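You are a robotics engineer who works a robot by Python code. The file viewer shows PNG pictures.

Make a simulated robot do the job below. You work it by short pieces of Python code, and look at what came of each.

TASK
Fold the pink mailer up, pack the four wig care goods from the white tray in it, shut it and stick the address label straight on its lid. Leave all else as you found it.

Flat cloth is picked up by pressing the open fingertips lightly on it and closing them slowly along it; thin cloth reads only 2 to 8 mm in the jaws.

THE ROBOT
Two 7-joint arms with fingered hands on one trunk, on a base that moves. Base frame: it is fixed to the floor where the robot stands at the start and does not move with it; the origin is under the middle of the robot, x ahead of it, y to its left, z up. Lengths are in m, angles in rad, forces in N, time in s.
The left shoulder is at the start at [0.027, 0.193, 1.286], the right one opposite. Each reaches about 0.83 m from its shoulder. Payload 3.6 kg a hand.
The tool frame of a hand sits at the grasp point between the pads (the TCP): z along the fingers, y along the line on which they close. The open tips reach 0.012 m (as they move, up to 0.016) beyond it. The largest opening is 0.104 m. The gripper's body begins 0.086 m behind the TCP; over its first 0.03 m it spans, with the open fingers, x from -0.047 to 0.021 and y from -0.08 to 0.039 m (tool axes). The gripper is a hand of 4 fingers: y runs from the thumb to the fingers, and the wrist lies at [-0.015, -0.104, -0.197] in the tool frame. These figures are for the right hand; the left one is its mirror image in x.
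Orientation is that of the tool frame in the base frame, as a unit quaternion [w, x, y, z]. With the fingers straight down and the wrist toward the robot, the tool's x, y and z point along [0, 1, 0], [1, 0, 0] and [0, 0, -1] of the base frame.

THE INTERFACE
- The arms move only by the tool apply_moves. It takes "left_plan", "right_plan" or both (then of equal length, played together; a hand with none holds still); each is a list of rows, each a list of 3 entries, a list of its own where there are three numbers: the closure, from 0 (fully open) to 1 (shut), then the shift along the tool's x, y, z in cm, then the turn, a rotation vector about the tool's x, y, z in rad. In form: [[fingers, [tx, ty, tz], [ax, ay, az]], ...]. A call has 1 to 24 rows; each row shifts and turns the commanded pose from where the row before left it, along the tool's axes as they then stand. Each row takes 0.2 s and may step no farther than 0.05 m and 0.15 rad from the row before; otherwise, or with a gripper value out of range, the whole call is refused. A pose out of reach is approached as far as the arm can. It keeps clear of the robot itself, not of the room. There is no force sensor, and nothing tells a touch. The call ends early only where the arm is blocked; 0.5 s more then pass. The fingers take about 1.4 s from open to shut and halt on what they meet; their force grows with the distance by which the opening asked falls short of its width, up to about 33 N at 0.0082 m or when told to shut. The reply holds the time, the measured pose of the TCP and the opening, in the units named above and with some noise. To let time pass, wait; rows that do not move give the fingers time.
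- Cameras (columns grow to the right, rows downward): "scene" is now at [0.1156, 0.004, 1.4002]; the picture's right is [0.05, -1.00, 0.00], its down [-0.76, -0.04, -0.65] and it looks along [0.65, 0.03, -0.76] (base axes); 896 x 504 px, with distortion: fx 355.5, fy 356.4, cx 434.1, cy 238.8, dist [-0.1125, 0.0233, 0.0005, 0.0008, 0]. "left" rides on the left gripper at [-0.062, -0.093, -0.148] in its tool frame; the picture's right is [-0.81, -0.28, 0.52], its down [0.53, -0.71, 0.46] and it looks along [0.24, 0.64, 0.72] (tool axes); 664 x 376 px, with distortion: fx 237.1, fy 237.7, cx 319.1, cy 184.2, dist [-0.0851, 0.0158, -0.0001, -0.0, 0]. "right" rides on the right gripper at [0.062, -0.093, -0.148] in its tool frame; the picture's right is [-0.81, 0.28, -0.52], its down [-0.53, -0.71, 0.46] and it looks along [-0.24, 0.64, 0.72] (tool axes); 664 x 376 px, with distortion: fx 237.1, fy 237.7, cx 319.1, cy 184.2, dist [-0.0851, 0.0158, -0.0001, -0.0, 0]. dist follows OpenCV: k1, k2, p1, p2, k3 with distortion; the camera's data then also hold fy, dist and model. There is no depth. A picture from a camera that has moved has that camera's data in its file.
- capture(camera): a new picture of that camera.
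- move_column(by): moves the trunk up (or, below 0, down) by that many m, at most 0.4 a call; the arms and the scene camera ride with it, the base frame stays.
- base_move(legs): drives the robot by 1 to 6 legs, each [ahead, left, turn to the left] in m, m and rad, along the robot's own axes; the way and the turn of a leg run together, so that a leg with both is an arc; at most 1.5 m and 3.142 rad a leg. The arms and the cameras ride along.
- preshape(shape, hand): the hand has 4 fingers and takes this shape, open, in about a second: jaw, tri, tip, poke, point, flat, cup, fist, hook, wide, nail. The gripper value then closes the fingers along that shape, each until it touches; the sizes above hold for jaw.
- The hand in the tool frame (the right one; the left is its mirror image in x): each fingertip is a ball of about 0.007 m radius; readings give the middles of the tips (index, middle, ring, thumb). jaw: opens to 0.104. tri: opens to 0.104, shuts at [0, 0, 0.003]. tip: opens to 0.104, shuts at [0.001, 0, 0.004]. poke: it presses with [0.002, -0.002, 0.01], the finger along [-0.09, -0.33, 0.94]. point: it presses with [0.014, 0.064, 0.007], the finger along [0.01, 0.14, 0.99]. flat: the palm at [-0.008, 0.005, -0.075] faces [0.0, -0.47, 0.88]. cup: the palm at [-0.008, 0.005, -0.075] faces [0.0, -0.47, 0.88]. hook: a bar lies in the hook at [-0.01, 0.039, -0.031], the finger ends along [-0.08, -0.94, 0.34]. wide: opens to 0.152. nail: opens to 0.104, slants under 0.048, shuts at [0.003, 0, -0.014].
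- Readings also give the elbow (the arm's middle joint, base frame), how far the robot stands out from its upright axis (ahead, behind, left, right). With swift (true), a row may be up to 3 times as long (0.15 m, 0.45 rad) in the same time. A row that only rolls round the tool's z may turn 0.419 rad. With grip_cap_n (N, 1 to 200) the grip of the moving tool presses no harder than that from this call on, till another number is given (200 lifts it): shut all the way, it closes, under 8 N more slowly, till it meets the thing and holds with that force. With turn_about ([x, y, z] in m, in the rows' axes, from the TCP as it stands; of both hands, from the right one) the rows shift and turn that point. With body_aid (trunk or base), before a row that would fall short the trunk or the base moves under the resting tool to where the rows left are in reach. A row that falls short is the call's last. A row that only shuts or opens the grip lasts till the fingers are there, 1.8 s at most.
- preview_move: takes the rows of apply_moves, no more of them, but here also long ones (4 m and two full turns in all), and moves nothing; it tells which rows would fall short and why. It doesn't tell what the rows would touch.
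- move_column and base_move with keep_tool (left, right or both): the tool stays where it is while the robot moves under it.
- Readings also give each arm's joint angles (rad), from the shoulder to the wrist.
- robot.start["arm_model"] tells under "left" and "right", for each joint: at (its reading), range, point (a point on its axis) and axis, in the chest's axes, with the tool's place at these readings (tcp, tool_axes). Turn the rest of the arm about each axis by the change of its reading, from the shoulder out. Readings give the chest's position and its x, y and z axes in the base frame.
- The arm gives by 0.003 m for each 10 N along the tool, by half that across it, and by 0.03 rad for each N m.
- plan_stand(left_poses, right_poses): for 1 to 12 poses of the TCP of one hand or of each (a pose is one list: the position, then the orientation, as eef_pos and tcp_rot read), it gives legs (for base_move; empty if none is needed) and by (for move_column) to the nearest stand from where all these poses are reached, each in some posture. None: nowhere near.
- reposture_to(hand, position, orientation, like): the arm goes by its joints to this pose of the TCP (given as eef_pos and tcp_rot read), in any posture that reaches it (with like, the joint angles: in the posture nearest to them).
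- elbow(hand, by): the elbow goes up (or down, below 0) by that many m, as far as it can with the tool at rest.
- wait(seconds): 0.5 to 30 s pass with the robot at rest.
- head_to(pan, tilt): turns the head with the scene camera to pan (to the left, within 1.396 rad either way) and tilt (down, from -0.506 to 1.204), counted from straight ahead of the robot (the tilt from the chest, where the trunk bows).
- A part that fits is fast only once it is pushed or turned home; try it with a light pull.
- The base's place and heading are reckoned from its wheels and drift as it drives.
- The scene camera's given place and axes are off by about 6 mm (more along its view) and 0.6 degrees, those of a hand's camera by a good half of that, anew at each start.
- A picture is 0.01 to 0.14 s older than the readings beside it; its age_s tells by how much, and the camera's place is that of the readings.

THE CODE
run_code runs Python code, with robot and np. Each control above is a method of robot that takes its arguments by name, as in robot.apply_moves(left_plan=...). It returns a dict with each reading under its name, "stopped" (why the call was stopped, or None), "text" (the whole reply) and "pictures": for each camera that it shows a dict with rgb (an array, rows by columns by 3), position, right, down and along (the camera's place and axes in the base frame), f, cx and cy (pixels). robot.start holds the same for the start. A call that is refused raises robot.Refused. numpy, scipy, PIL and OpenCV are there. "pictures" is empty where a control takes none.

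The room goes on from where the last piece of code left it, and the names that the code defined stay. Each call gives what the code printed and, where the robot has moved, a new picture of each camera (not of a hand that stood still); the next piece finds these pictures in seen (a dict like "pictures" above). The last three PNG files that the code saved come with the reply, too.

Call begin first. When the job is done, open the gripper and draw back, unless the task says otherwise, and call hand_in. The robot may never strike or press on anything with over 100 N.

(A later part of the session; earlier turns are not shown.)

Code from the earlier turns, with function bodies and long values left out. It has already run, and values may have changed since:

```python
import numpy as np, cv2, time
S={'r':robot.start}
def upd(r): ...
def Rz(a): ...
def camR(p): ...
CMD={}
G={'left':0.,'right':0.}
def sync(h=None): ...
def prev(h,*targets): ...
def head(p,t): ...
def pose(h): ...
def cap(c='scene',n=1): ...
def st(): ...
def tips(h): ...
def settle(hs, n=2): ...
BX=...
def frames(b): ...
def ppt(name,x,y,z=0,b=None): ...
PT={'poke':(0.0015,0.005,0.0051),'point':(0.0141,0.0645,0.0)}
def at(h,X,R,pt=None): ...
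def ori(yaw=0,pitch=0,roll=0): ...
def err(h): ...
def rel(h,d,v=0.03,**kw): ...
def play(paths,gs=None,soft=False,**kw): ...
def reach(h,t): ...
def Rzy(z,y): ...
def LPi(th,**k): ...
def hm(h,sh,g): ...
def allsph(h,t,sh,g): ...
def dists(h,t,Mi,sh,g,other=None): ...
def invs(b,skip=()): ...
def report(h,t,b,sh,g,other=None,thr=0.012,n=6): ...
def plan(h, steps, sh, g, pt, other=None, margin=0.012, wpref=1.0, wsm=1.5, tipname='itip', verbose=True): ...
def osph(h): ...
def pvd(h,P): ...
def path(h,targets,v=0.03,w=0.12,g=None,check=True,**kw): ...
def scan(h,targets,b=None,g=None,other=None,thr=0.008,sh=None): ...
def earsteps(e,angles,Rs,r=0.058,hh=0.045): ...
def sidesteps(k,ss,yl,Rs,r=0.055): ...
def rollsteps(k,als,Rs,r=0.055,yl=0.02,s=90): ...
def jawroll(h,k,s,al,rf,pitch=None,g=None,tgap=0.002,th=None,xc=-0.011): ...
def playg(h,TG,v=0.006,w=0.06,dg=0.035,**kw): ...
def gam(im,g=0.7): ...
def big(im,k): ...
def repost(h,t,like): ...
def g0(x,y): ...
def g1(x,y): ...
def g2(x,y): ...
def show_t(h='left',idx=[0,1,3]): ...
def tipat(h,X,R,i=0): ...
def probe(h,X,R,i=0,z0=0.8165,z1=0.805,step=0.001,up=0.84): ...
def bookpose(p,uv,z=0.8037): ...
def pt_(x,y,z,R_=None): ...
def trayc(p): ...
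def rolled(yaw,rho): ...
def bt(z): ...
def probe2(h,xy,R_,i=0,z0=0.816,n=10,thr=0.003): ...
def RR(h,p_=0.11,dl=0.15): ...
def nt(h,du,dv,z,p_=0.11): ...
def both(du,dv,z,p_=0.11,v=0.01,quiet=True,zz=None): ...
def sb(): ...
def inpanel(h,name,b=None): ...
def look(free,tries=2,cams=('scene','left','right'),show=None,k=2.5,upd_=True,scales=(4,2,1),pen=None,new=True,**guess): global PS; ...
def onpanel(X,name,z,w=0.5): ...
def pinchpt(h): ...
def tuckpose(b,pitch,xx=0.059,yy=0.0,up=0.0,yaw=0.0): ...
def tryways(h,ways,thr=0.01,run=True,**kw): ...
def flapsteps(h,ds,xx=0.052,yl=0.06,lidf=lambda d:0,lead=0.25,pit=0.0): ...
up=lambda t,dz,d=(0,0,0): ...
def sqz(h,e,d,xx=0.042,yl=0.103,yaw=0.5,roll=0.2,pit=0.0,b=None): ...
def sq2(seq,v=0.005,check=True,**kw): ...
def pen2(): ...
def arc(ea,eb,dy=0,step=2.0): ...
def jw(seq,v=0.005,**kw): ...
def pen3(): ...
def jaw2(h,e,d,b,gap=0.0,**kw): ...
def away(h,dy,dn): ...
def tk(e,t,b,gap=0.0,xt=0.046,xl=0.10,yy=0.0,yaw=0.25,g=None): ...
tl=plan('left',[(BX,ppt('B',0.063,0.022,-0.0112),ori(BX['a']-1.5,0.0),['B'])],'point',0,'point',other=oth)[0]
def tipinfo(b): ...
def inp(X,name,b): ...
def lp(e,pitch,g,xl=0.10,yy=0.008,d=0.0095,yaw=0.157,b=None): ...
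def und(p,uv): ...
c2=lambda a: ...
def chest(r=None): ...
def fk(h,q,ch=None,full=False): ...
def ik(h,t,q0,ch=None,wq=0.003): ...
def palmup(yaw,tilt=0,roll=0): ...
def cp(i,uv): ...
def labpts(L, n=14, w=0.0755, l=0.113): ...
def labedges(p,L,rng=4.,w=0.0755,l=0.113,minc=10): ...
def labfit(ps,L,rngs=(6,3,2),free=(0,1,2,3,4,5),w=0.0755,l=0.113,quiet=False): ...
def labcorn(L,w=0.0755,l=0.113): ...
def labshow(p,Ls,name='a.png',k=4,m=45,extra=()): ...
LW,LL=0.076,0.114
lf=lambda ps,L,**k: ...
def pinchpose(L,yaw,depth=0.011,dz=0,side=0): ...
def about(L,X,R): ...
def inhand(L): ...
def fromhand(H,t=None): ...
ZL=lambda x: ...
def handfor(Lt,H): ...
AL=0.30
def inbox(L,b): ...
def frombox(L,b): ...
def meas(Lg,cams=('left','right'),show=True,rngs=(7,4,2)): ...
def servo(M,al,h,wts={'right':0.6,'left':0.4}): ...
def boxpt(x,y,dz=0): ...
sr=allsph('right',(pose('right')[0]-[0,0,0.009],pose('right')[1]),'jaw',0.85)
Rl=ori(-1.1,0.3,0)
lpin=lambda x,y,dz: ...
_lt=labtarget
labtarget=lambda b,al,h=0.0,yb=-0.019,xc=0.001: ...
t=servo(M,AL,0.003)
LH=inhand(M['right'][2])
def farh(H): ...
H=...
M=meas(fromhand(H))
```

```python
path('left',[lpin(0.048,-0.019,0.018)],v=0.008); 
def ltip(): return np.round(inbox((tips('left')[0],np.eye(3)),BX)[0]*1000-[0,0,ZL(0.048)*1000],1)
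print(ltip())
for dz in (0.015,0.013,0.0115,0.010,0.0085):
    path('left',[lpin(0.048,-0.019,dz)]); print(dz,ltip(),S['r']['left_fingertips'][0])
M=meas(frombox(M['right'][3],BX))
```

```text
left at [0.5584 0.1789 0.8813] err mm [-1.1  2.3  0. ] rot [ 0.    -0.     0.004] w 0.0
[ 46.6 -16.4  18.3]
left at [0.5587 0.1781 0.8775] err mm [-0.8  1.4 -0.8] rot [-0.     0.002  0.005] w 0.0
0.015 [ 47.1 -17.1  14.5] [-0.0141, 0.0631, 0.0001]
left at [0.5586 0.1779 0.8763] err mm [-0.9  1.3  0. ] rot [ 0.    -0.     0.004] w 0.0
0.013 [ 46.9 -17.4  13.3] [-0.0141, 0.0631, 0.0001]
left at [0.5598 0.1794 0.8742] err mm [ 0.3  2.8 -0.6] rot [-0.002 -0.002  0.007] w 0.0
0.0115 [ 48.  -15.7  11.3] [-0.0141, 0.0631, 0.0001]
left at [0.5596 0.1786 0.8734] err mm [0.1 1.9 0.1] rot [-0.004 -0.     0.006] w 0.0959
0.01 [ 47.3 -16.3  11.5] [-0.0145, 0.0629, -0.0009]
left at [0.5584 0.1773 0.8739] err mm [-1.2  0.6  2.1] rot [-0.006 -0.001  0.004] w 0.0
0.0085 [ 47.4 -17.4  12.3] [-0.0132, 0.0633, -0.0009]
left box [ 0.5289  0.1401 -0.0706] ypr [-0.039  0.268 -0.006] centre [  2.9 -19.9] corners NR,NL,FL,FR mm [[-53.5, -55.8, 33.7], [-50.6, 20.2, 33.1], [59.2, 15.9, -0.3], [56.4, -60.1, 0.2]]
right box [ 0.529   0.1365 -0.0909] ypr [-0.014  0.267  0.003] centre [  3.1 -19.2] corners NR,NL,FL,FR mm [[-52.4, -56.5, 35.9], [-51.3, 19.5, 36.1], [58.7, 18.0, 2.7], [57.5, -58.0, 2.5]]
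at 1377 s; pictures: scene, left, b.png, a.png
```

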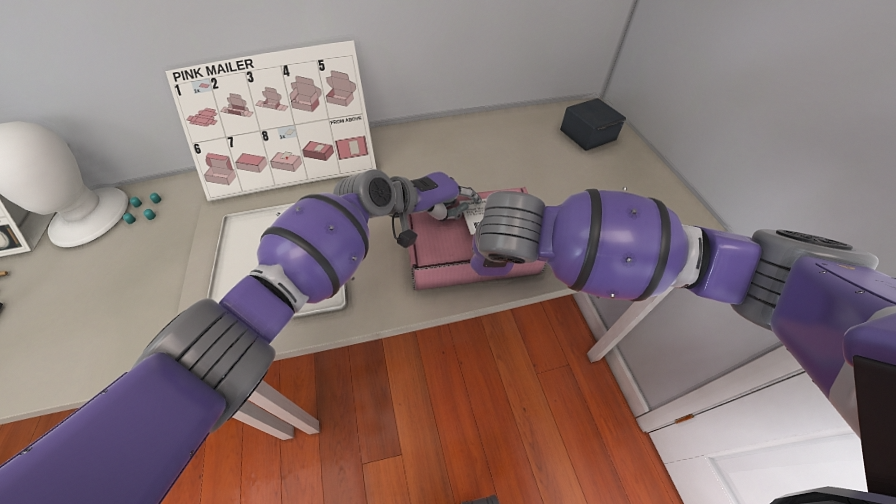

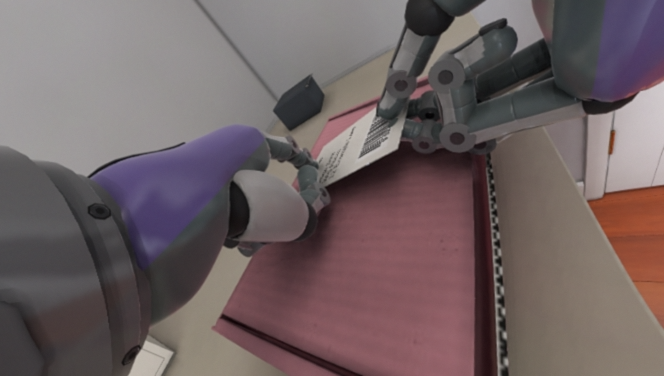

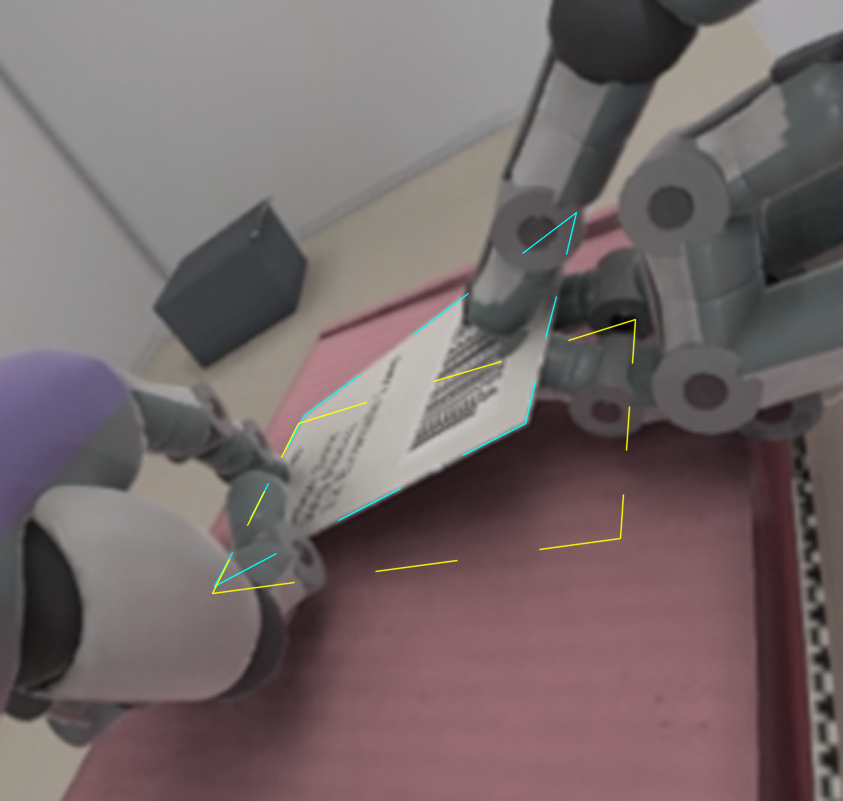

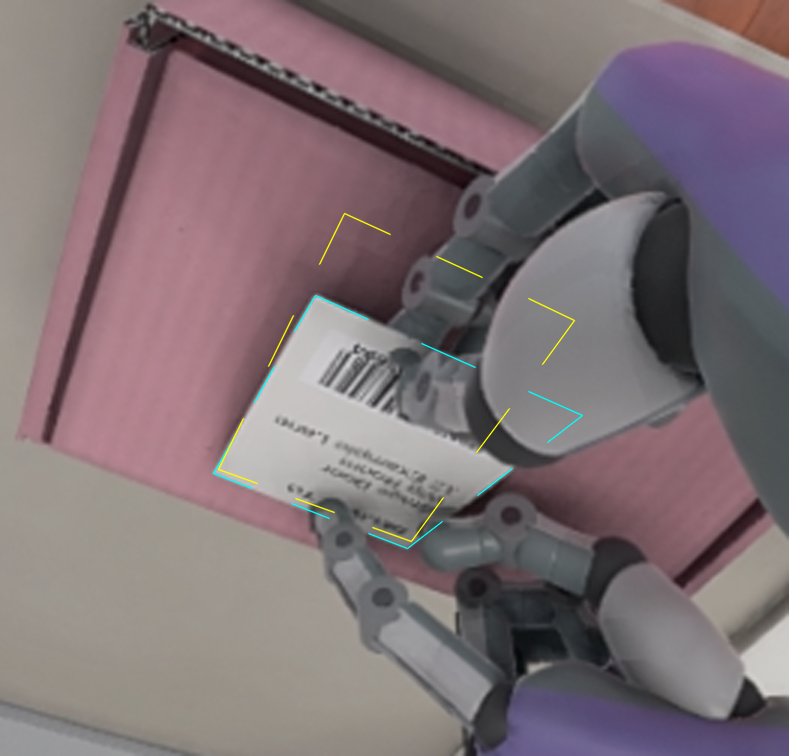

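```python
rel('right',Rz(BX['a'])@[0,-0.0016,0])
for i in range(2): M=meas(frombox(M['right'][3],BX),cams=('right',),show=False,rngs=(4,2))
print(lf([cap('left',3)],M['right'][2],rngs=(6,3,2)) and None); print(S['r']['right_fingertips'])
```

```text
right at [0.4823 0.1221 0.9124] err mm [-0.7  1.6 -0.7] rot [0.003 0.006 0.004] w 0.0002
right box [ 0.5303  0.1359 -0.0916] ypr [-0.006  0.266  0.007] centre [  2.7 -19.5] corners NR,NL,FL,FR mm [[-52.6, -57.2, 36.7], [-52.0, 18.8, 37.1], [58.0, 18.2, 3.9], [57.4, -57.8, 3.4]]
right box [ 0.5303  0.1359 -0.0908] ypr [-0.006  0.265  0.006] centre [  2.7 -19.5] corners NR,NL,FL,FR mm [[-52.6, -57.2, 36.6], [-52.0, 18.8, 37.1], [58.0, 18.1, 3.9], [57.4, -57.9, 3.4]]
label c [0.5298 0.1206 0.8989] yaw/pitch(down)/roll [-0.106  0.268 -0.001] n [23] med res 0.05
None
[[0.0088, 0.0046, 0.0039], [-0.0092, 0.0053, 0.0027], [-0.0255, -0.0038, -0.0658], [0.0002, -0.0056, 0.0031]]
at 1377 s; pictures: scene
```

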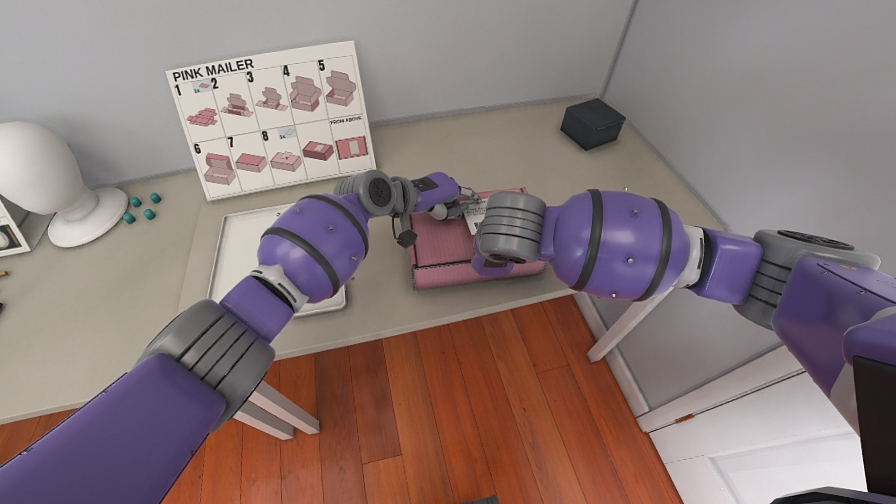

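```python
rel('right',Rz(BX['a'])@[0,-0.0009,0.002])
P,R=CMD['right']
play({'right':[(P+[0,0,0.001],R),(P+[0,0,0.002],R),(P+[0,0,0.002],R)]},{'right':[0.88,0.88,0.88]})
print(S['r']['right_fingertips'],ltip(),err('left'))
M=meas(frombox(M['right'][3],BX),rngs=(6,3,2))
```

```text
right at [0.4827 0.1195 0.9157] err mm [-0.2 -0.1  0.6] rot [-0.     0.003  0.003] w 0.0002
right at [0.4815 0.1184 0.9173] err mm [-1.4 -1.1  0.2] rot [0.002 0.005 0.004] w 0.0137
[[0.0091, 0.0129, 0.0042], [-0.0089, 0.0131, 0.0046], [-0.0251, -0.0068, -0.0566], [-0.0002, -0.0141, 0.0025]] [ 47.9 -16.3   9.7] [-0.0003  0.0015  0.0009]
left box [ 0.5302  0.1395 -0.0647] ypr [-0.029  0.243 -0.005] centre [  0.3 -20.9] corners NR,NL,FL,FR mm [[-56.0, -57.3, 31.9], [-54.0, 18.6, 31.4], [56.6, 15.5, 0.7], [54.6, -60.5, 1.1]]
right box [ 0.529   0.1382 -0.0893] ypr [0.002 0.24  0.009] centre [  2.  -20.6] corners NR,NL,FL,FR mm [[-53.3, -58.7, 32.3], [-53.4, 17.2, 32.9], [57.4, 17.5, 2.5], [57.4, -58.5, 1.9]]
at 1380 s; pictures: scene, right, b.png, a.png
```

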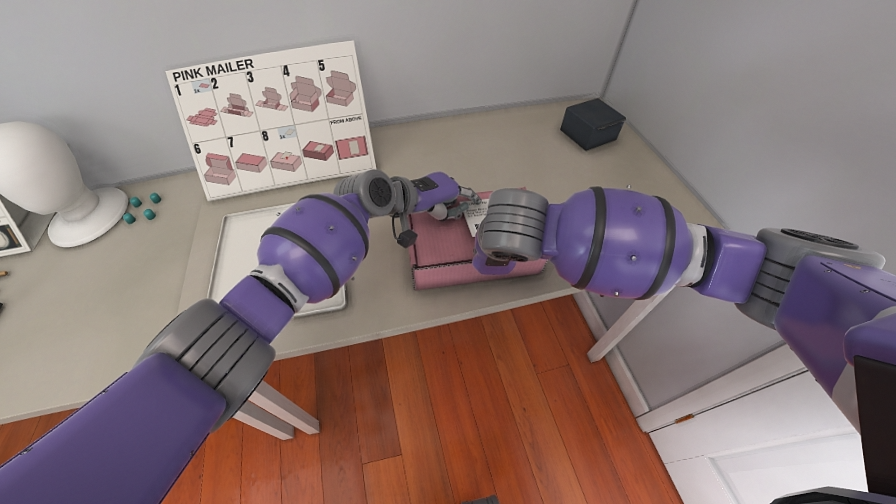

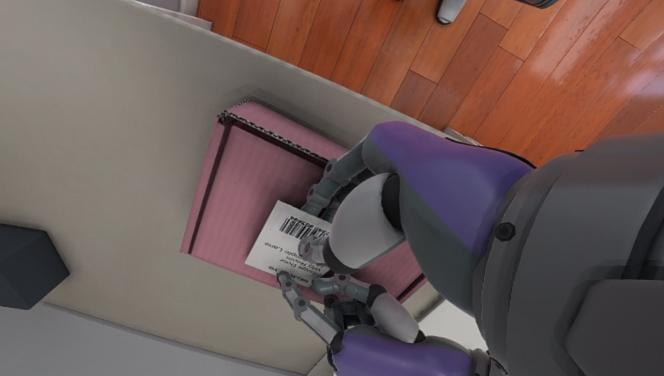

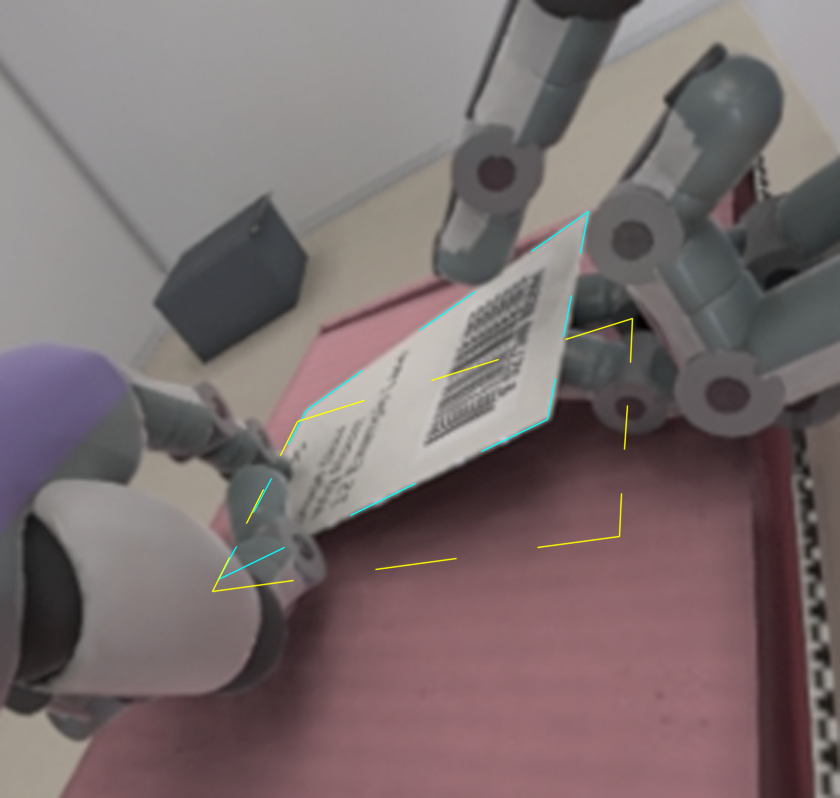

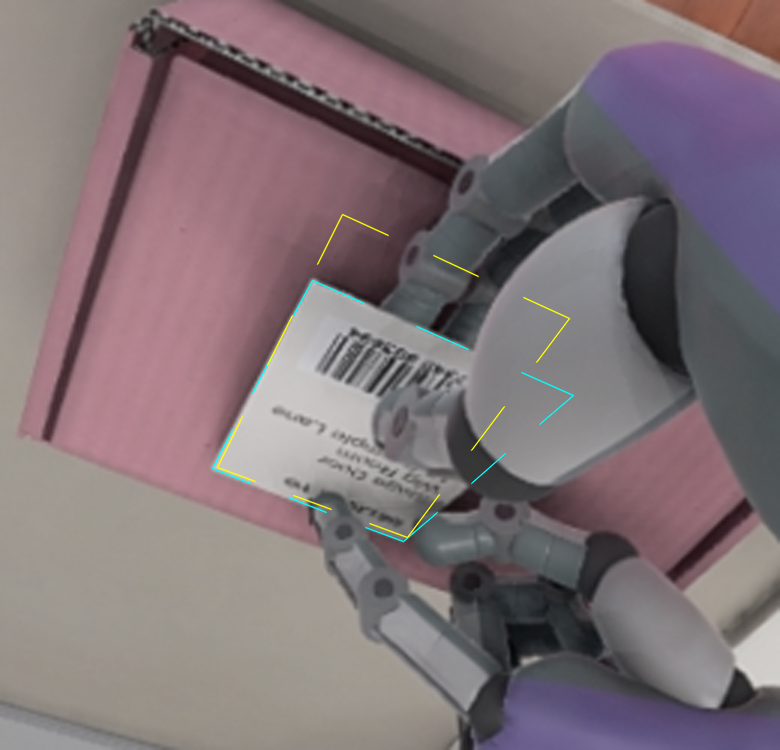

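```python
Rb=Rz(BX['a'])
rel('left',[0,0,-0.0008])
rel('right',Rb@[-0.007,0,0],v=0.002)
print(ltip(),err('left'))
M=meas(frombox(M['right'][3],BX),rngs=(6,3,2))
print([np.round((t-M['right'][2][0])@M['right'][2][1]+[LL/2,0,0],4) for t in tips('right')])
```

```text
left at [0.5592 0.1776 0.8728] err mm [-0.3  0.9  1.8] rot [-0.006 -0.003  0.006] w 0.0963
right at [0.4748 0.1206 0.9174] err mm [-1.2  0.4  0.3] rot [0.002 0.004 0.002] w 0.0138
[ 47.8 -17.   10. ] [-0.0003  0.0008  0.0017]
left box [ 0.5312  0.1402 -0.0874] ypr [-0.004  0.233 -0.006] centre [ -1.7 -21.3] corners NR,NL,FL,FR mm [[-57.3, -59.1, 29.3], [-57.0, 16.9, 28.9], [53.9, 16.4, -0.7], [53.7, -59.6, -0.3]]
right box [ 0.529   0.1366 -0.0907] ypr [ 0.002  0.232 -0.   ] centre [  0.8 -20.6] corners NR,NL,FL,FR mm [[-54.6, -58.7, 32.4], [-54.7, 17.3, 32.4], [56.2, 17.5, 2.8], [56.4, -58.5, 2.8]]
[array([ 0.0006, -0.0094, -0.0067]), array([ 0.003 ,  0.0087, -0.007 ]), array([-0.0482,  0.0314,  0.024 ]), array([ 0.0053, -0.0013,  0.0203])]
at 1382 s; pictures: scene, right, b.png, a.png
```

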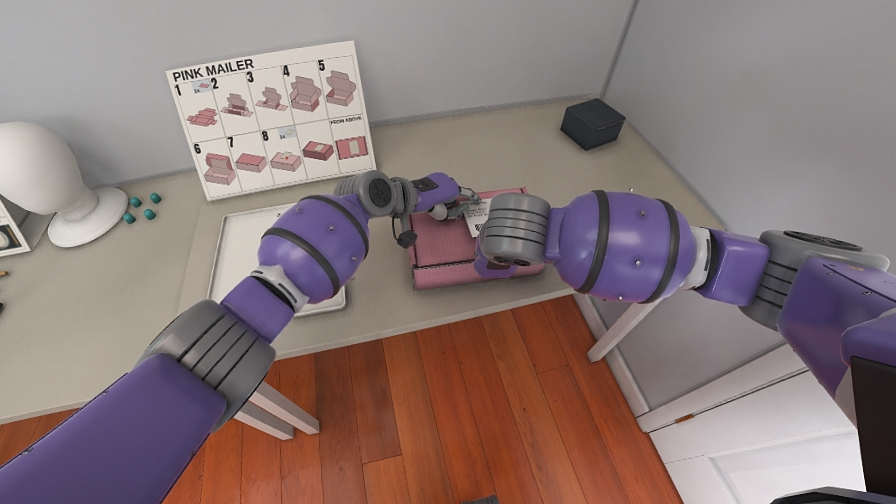

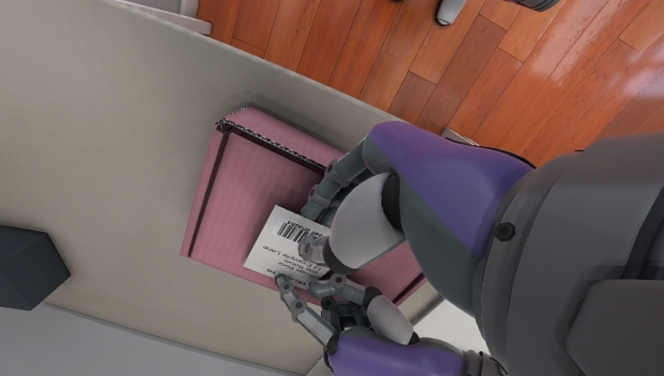

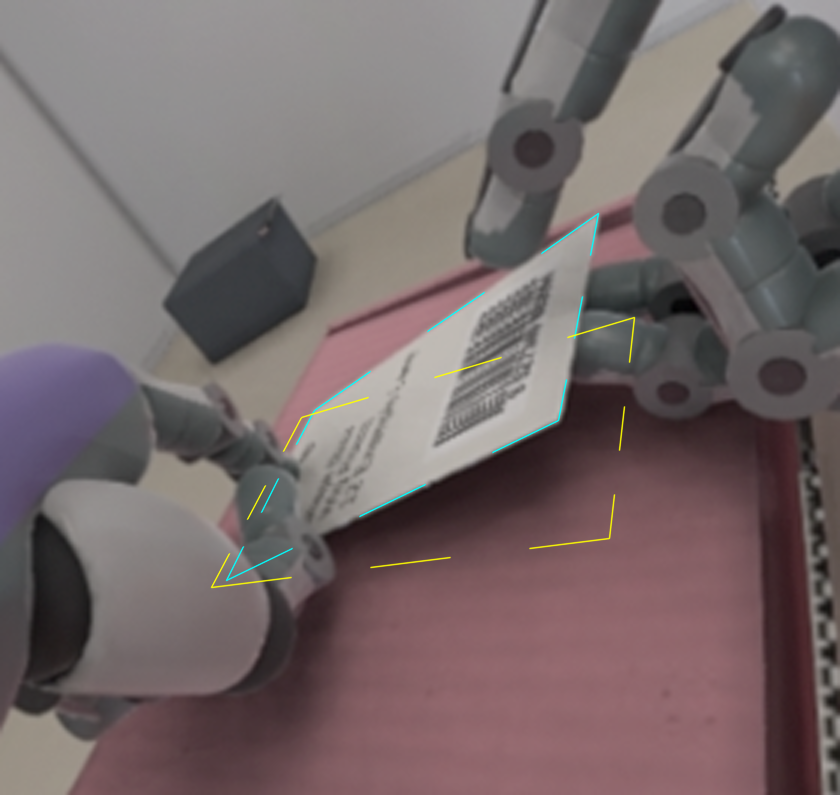

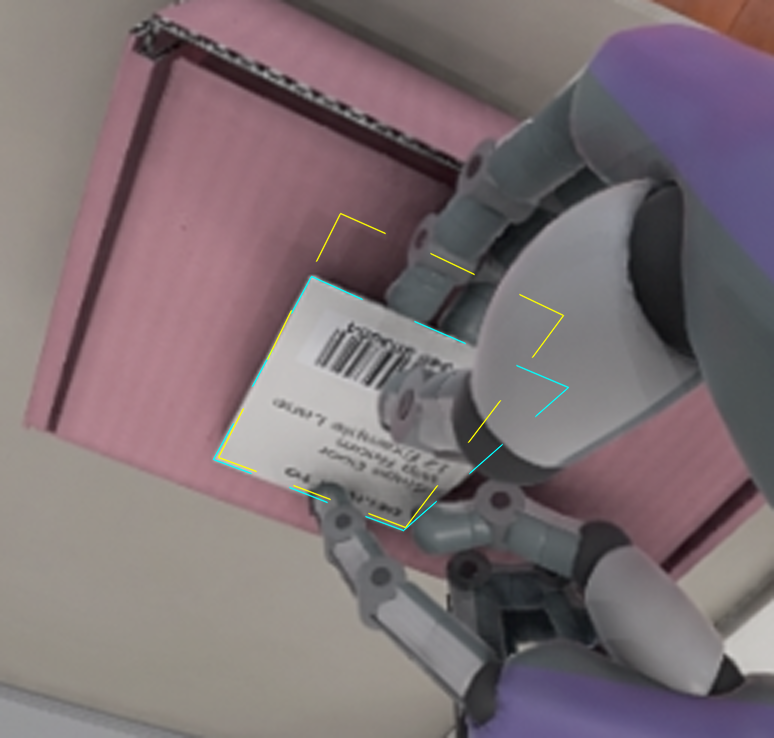

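```python
rel('right',Rb@[-0.016,0,-0.002],v=0.002)
rel('right',Rb@[-0.01,0,0.003],v=0.005)
print(ltip(),err('left'))
Lf=_lt(BX,-0.03,0.001,-0.0205,-0.001)
M=meas(Lf,rngs=(8,4,2))
```

```text
right at [0.4599 0.1214 0.9159] err mm [-0.1 -0.2  0.8] rot [0.002 0.004 0.002] w 0.0133
right at [0.4506 0.1212 0.9179] err mm [ 0.6 -1.3 -0.2] rot [0.001 0.003 0.002] w 0.0133
[ 46.1 -17.    7.9] [-0.0014  0.0016 -0.0001]
left box [ 0.528   0.1399 -0.084 ] ypr [ 0.005 -0.03  -0.001] centre [ -0. -21.] corners NR,NL,FL,FR mm [[-56.8, -59.3, -0.2], [-57.2, 16.7, -0.3], [56.8, 17.2, -0.2], [57.2, -58.8, -0.2]]
right box [ 0.5296  0.1376 -0.092 ] ypr [ 0.015 -0.028 -0.   ] centre [ -1.7 -19.7] corners NR,NL,FL,FR mm [[-58.1, -58.6, 2.5], [-59.2, 17.4, 2.5], [54.7, 19.1, 2.3], [55.8, -56.9, 2.3]]
at 1385 s; pictures: scene, right, b.png, a.png
```

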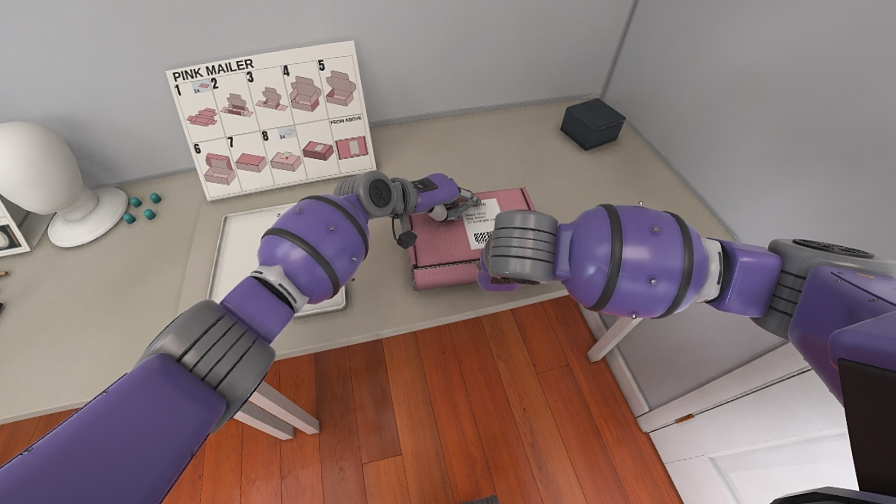

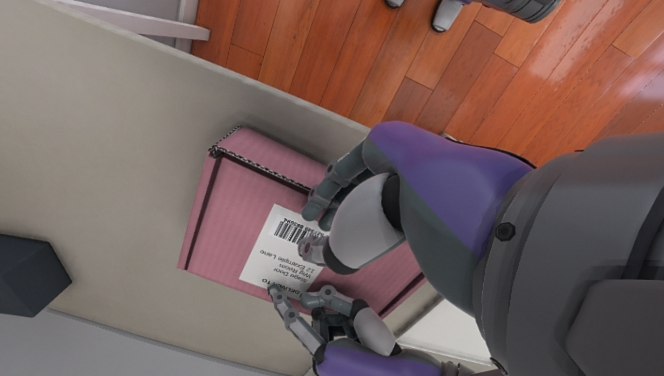

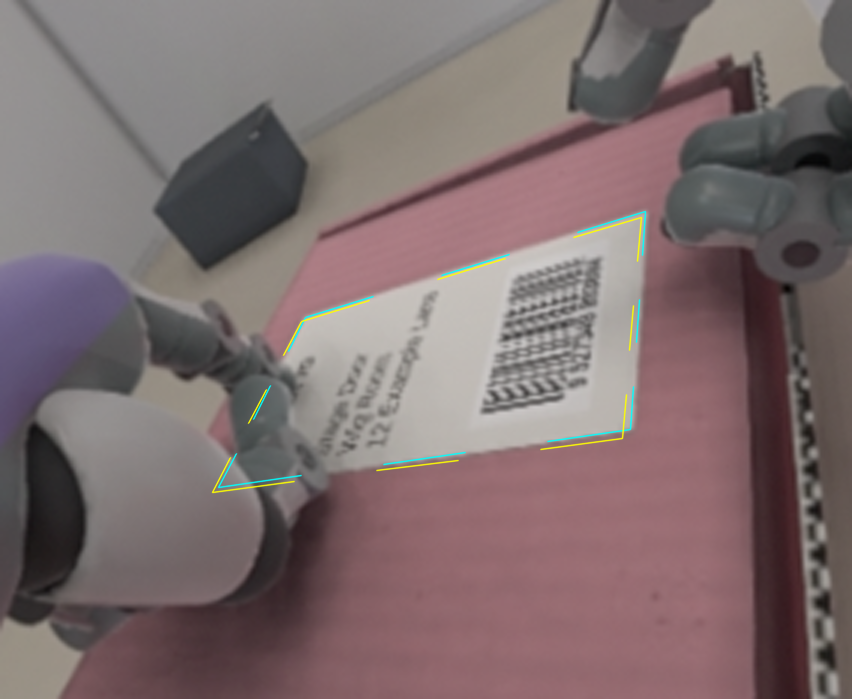

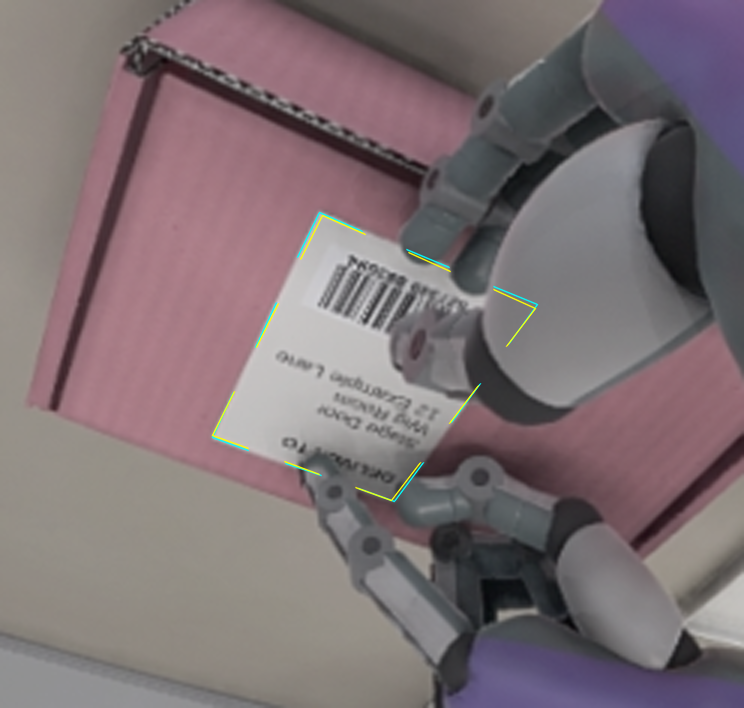

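```python
for dz in (0.0065,0.005):
    path('left',[lpin(0.048,-0.019,dz)]); print(dz,ltip())
upd(robot.wait(seconds=1.0))
P,R=CMD['right']
path('right',[(P+[0,0,0.04],R),(np.array([0.52,-0.06,0.98]),palmup(-0.15,0.35))],v=0.02)
path('left',[lpin(0.048,-0.019,0.02)],v=0.005)
path('left',[lpin(0.0,-0.02,0.02)],v=0.02)
M=meas(Lf,cams=('left','scene'),rngs=(5,3,2)); st()
```

```text
left at [0.5594 0.179  0.8698] err mm [-0.1  2.4  0. ] rot [-0.    -0.002  0.007] w 0.096
0.0065 [ 47.6 -15.3   7.6]
left at [0.5592 0.1787 0.8694] err mm [-0.3  2.   1.1] rot [-0.006 -0.003  0.006] w 0.096
0.005 [ 47.9 -14.7   6.6]
right at [ 0.5206 -0.0594  0.98  ] err mm [0.6 0.6 0. ] rot [ 0.001  0.001 -0.   ] w 0.0133
left at [0.5571 0.1778 0.8824] err mm [-2.4  1.2 -0.9] rot [-0.     0.     0.006] w 0.096
left at [0.511  0.1819 0.8815] err mm [-0.6  2.  -0.3] rot [-0.    -0.002  0.007] w 0.096
left box [ 0.5265  0.1412 -0.0865] ypr [ 0.009 -0.03  -0.004] centre [  0.8 -21.3] corners NR,NL,FL,FR mm [[-55.9, -59.8, -0.0], [-56.5, 16.2, -0.3], [57.4, 17.2, -0.4], [58.1, -58.8, -0.1]]
scene box [ 0.5269  0.137  -0.096 ] ypr [ 0.018 -0.028  0.01 ] centre [ -1.6 -17.9] corners NR,NL,FL,FR mm [[-57.8, -56.9, 2.1], [-59.2, 19.0, 2.9], [54.7, 21.1, 2.7], [56.1, -54.9, 1.8]]
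left [0.511  0.1819 0.8815] y [ 0.44 -0.85  0.3 ] z [ 0.14 -0.26 -0.96] w 0.096 point q [0.942, 0.131, -1.0, 1.253, 0.96, -0.679, -0.398] elb [0.246 0.535 1.057]
right [ 0.5204 -0.0593  0.9805] y [-0.34  0.05 -0.94] z [ 0.93 -0.14 -0.34] w 0.0133 tri q [0.963, 1.255, -1.025, 1.888, -2.337, 1.0, 0.918] elb [ 0.126 -0.16   1.206]
t 1392.6 stopped None out [0.546, 0.26, 0.286, 0.552]
at 1393 s; pictures: scene, right, left, b.png, c.png
```

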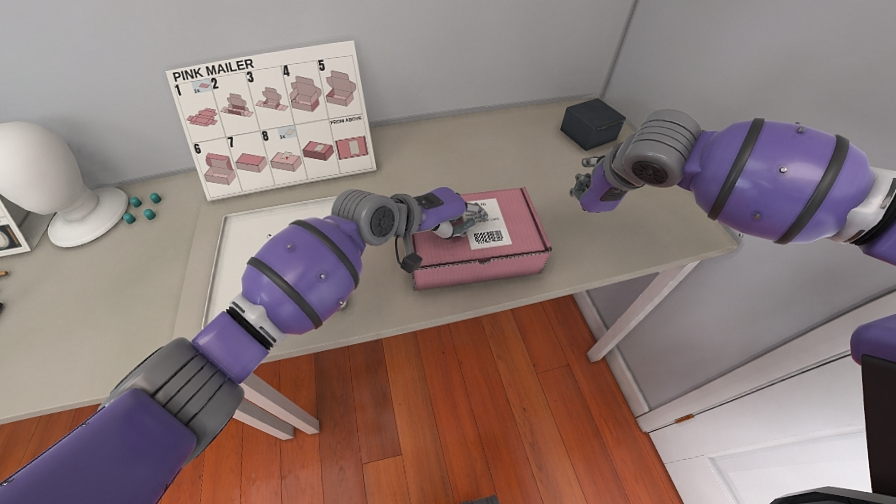

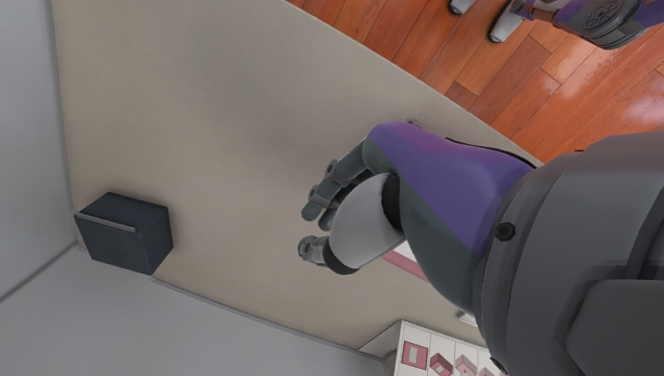

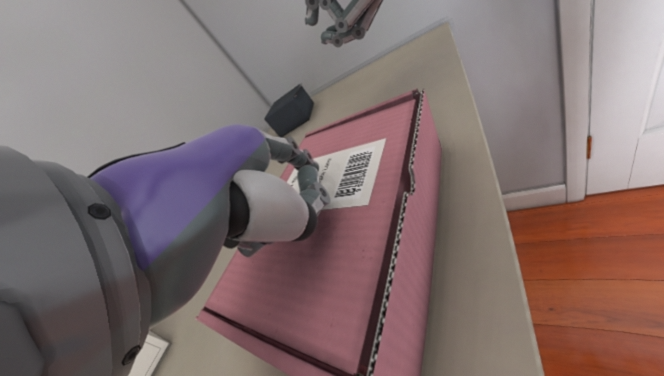

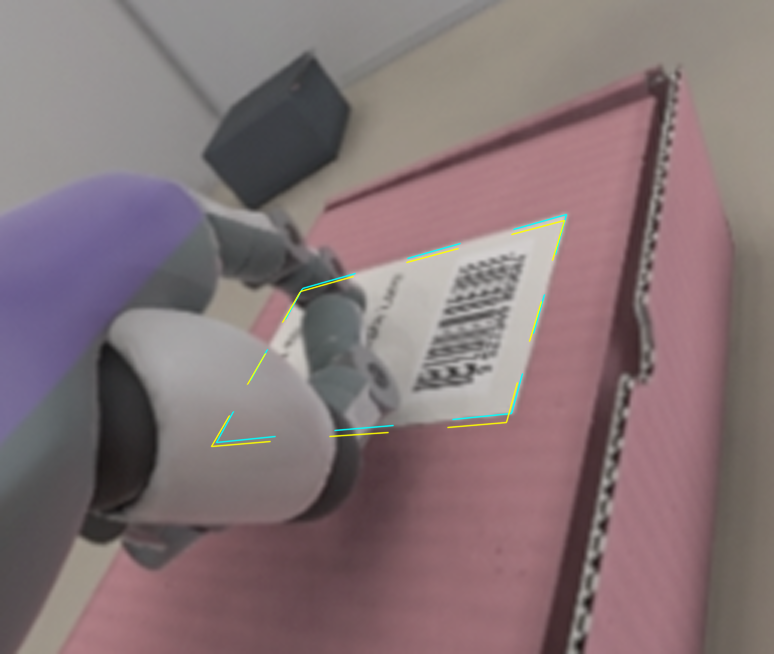

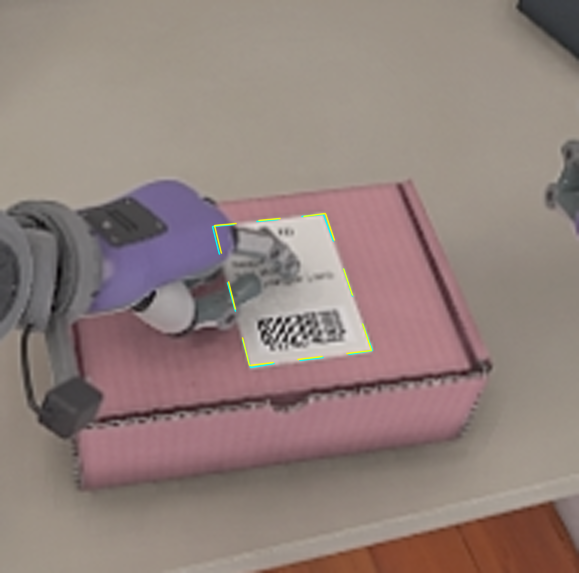

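```python
import io,contextlib
def dab(x,y,thr=0.0026,hold=1.0):
    with contextlib.redirect_stdout(io.StringIO()):
        path('left',[lpin(x,y,0.018)],v=0.02); path('left',[lpin(x,y,0.008)],v=0.004)
        for dz in np.arange(0.0065,-0.0011,-0.0012):
            path('left',[lpin(x,y,dz)])
            if err('left')[2]>thr: break
        upd(robot.wait(seconds=hold)); e=err('left'); tp=inbox((tips('left')[0],np.eye(3)),BX)[0]
        path('left',[lpin(x,y,0.018)],v=0.005)
    print('dab',x,y,'dz %.1f'%(dz*1000),'err',np.round(e*1000,1),'tip',np.round((tp-[0,0,ZL(x)])*1000,1))
for x,y in [(0,-0.021),(-0.043,-0.021),(-0.045,-0.048),(-0.045,0.005),(0.045,0.005),(0.045,-0.048)]: dab(x,y)
path('left',[lpin(0.0,0.0,0.06)])
M=meas(Lf,cams=('left','scene'),rngs=(5,3,2))
```

```text
dab 0 -0.021 dz 2.9 err [-0.5  1.8  3.4] tip [ -0.1 -19.1   7.6]
dab -0.043 -0.021 dz 2.9 err [-0.5  1.1  2.8] tip [-43.7 -19.4   7.6]
dab -0.045 -0.048 dz 1.7 err [-0.4  1.1  2.8] tip [-45.1 -46.    7.1]
dab -0.045 0.005 dz 2.9 err [0.  1.6 1.2] tip [-44.6   7.4   5.7]
dab 0.045 0.005 dz 1.7 err [0.3 2.3 3.8] tip [44.6  8.6  7.7]
dab 0.045 -0.048 dz 0.5 err [-1.5  2.9  4.9] tip [ 43.  -44.2   7.9]
left at [0.5124 0.2019 0.9221] err mm [-1.   2.   0.3] rot [-0.002  0.002  0.006] w 0.0003
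left box [ 0.5266  0.1412 -0.0888] ypr [ 0.018 -0.035  0.005] centre [  0.5 -21.1] corners NR,NL,FL,FR mm [[-55.7, -60.1, -0.8], [-57.1, 15.9, -0.4], [56.8, 17.9, 0.2], [58.2, -58.1, -0.2]]
scene box [ 0.5268  0.1395 -0.0924] ypr [ 0.014 -0.03  -0.002] centre [  0.6 -21.1] corners NR,NL,FL,FR mm [[-55.8, -59.9, -0.1], [-56.9, 16.1, -0.3], [57.0, 17.7, -0.2], [58.1, -58.3, -0.1]]
at 1436 s; pictures: scene, left, b.png, c.png
```

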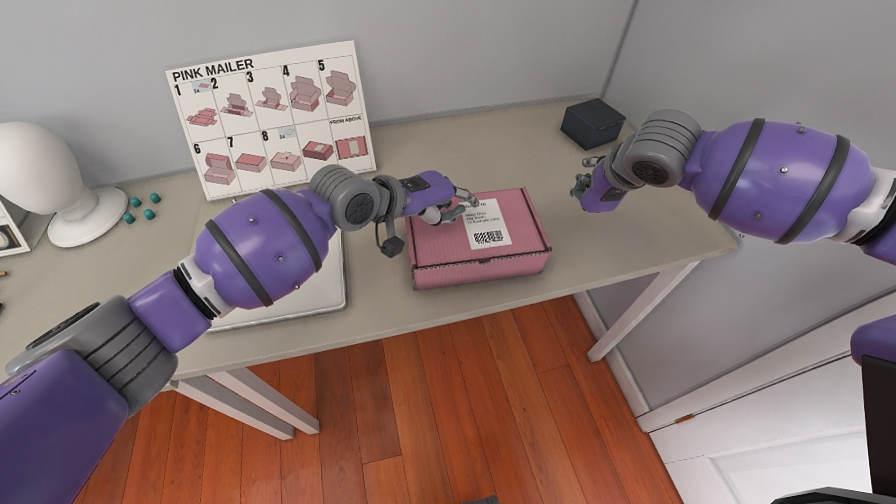

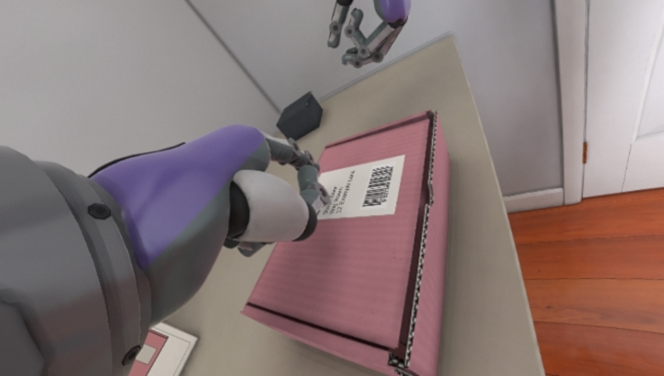

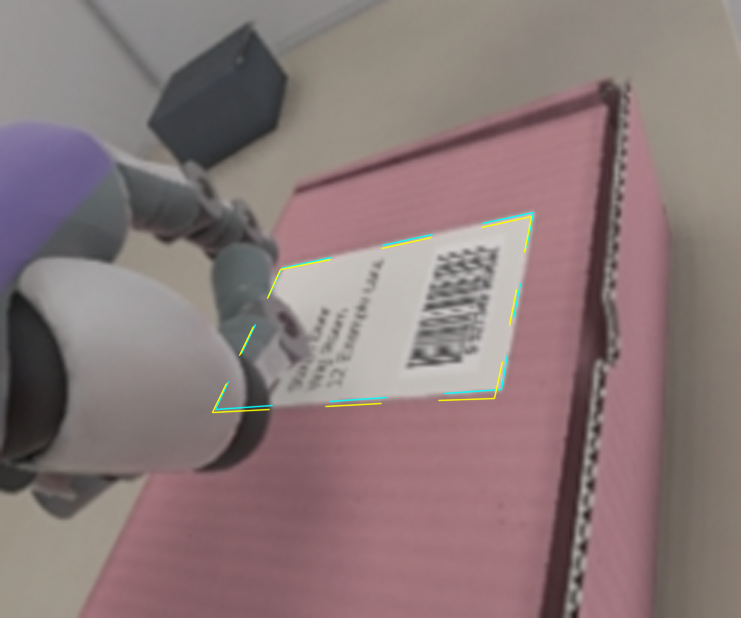

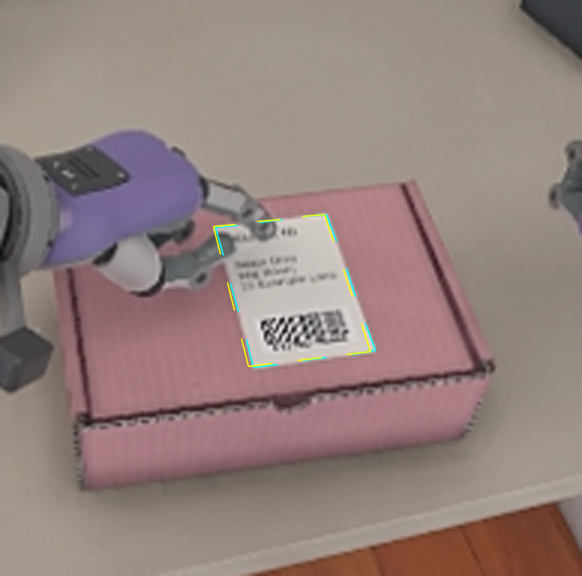

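```python
hov=lpin(0.03,0.02,0.08)
path('left',[hov]); M0=meas(Lf,cams=('left','scene'),rngs=(5,3,2),show=False)
with contextlib.redirect_stdout(io.StringIO()):
    path('left',[lpin(0.042,-0.018,0.018)],v=0.02); path('left',[lpin(0.042,-0.018,0.008)],v=0.004); path('left',[lpin(0.042,-0.018,0.0055)])
print(ltip(),err('left'))
path('left',[lpin(0.042,-0.024,0.0055)],v=0.0015); print(ltip(),err('left'))
path('left',[lpin(0.042,-0.024,0.018)],v=0.005); path('left',[hov])
M1=meas(Lf,cams=('left','scene'),rngs=(7,3,2))
```

```text
left at [0.543  0.2205 0.9427] err mm [-2.   3.4 -0. ] rot [-0.002  0.003  0.001] w 0.0003
left box [ 0.5267  0.1423 -0.0895] ypr [ 0.011 -0.033 -0.004] centre [  0.7 -22.4] corners NR,NL,FL,FR mm [[-55.8, -61.0, -1.4], [-56.6, 15.0, -1.7], [57.3, 16.2, -1.4], [58.1, -59.8, -1.1]]
scene box [ 0.5268  0.1397 -0.09  ] ypr [ 0.012 -0.03  -0.004] centre [  0.4 -21.2] corners NR,NL,FL,FR mm [[-56.1, -59.9, 0.2], [-57.0, 16.1, -0.1], [56.9, 17.5, -0.1], [57.9, -58.5, 0.1]]
[ 39.8 -14.6   7. ] [-0.0008  0.0026  0.0012]
left at [0.5521 0.1769 0.8701] err mm [-1.   4.6  1.5] rot [-0.008 -0.001  0.006] w 0.0959
[ 40.8 -17.    6.4] [-0.001   0.0046  0.0015]
left at [0.5507 0.1757 0.8821] err mm [-2.4  3.5  1. ] rot [-0.002  0.002  0.003] w 0.0
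left at [0.5426 0.2217 0.9424] err mm [-2.4  4.6 -0.3] rot [ 0.    -0.     0.004] w 0.0
left box [ 0.5273  0.1424 -0.0887] ypr [ 0.01  -0.031 -0.003] centre [  0.2 -21.8] corners NR,NL,FL,FR mm [[-56.3, -60.4, 0.5], [-57.1, 15.6, 0.3], [56.8, 16.8, 0.4], [57.6, -59.2, 0.6]]
scene box [ 0.527   0.1398 -0.0922] ypr [ 0.014 -0.028 -0.001] centre [ -0.  -21.3] corners NR,NL,FL,FR mm [[-56.5, -60.1, 0.6], [-57.5, 15.9, 0.6], [56.4, 17.5, 0.4], [57.5, -58.5, 0.4]]
at 1443 s; pictures: scene, left, b.png, c.png
```

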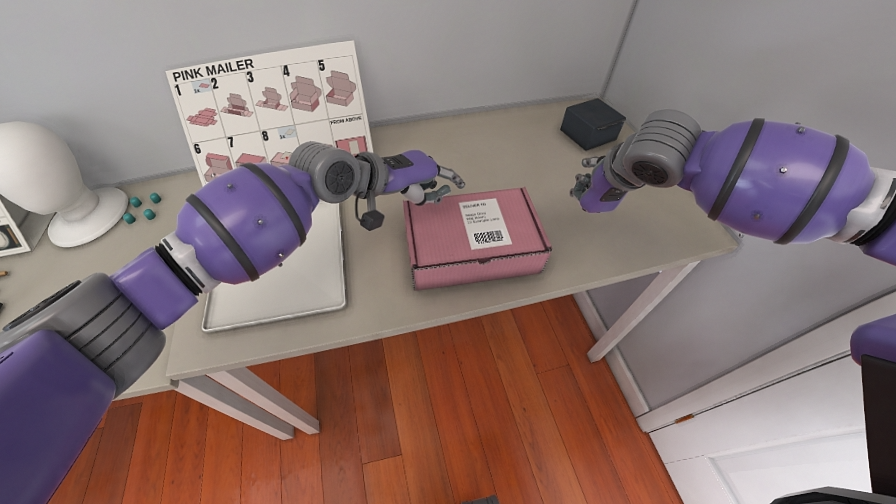

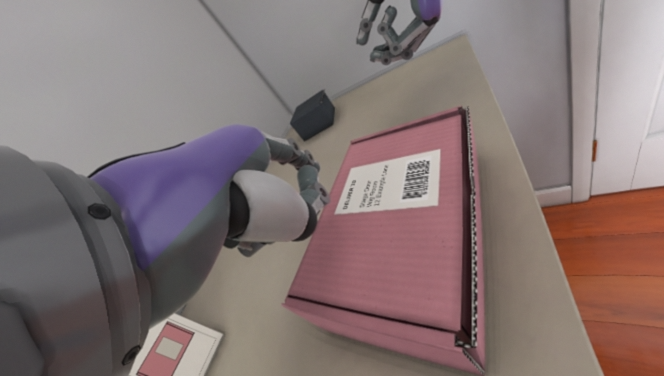

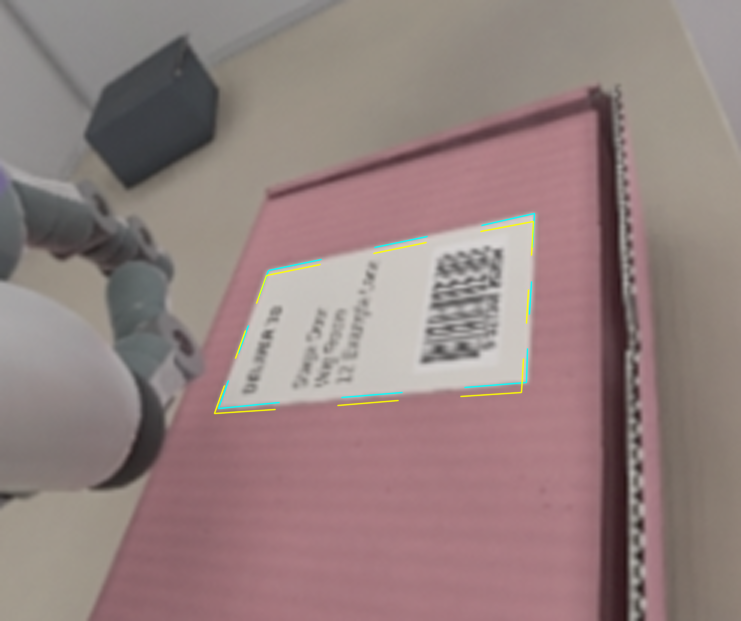

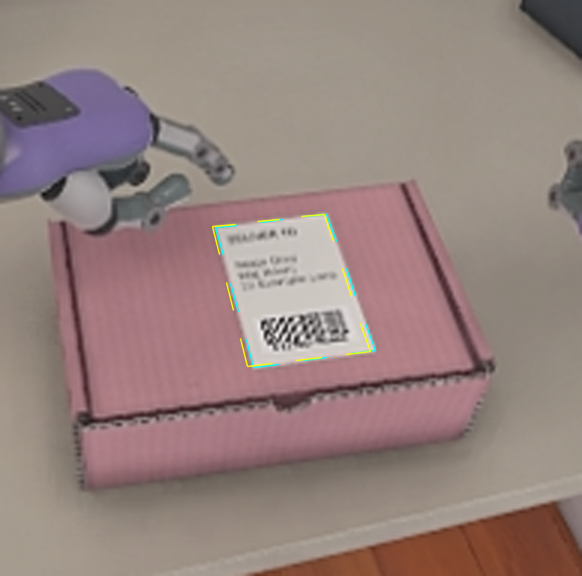

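```python
path('left',[lpin(0.02,0.04,0.12)])
upd(robot.base_move(legs=[[0.07,-0.04,0]])); sync(); head(-0.15,0.95)
b=look(['x','y','a','lid','F','B'],upd_=False); BX.update(b)
print(tl)
def yb(name,y): 
    return y if (frames(BX)[name][:3,1]@Rz(BX['a'])[:,1])>0 else -y
lback=lambda gap,dz=0:at('left',ppt('B',0.066,yb('B',0.03),-0.0105-gap)+[0,0,dz],tl[1],PT['ptc'])
Rr=palmup(-0.12,0.3)
rfront=lambda gap,dz=0:(ppt('F',0.064,yb('F',0.03),-0.0115-gap)+[0,0,dz]-Rr@[0,0,0.0035],Rr)
print(lback(0)[0],reach('left',lback(0)),rfront(0)[0],reach('right',rfront(0)))
report('left',lback(0.001),BX,'point',0); report('right',rfront(0.001),BX,'jaw',1.0)
print(prev('left',lback(0.012,0.07),lback(0.012),lback(0)))
print(prev('right',(np.array([0.47,0.0,0.98]),Rr),rfront(0.02,0.08),rfront(0.02),rfront(0)))
```

```text
left at [0.5323 0.2432 0.9806] err mm [-4.6  5.3 -1.8] rot [-0.002 -0.     0.006] w 0.0
fit {'x': 0.5281, 'y': 0.1405, 'a': -0.089, 'lid': 90.7, 'F': 86.5, 'B': 91.2} score 71.85
(array([0.6248, 0.2122, 0.8852]), array([[ 0.9667,  0.1033, -0.234 ],
       [ 0.1833, -0.9178,  0.3521],
       [-0.1784, -0.3832, -0.9063]]))
[0.6255 0.2232 0.8895] 0.6423422732266735 [0.4334 0.1792 0.8652] 0.33876079497686595
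left hand would fall short: row 1, 2, 3 (row 1: the arm is stretched; short by 0.01 m and 0.157 rad; the last pose is in reach with the trunk moved by -0.05 m; with body_aid the robot looks for a place from which the rows are in reach)
left fingertips at the last pose, as now bent (base frame): [[0.549, 0.327, 0.867], [0.565, 0.381, 0.942], [0.578, 0.389, 0.944], [0.544, 0.345, 0.904]]
every row is in reach
right fingertips at the last pose, as now bent (base frame): [[0.369, 0.283, 0.851], [0.367, 0.299, 0.851], [0.314, 0.308, 0.888], [0.375, 0.292, 0.877]]
at 1446 s; pictures: scene, right, left
```

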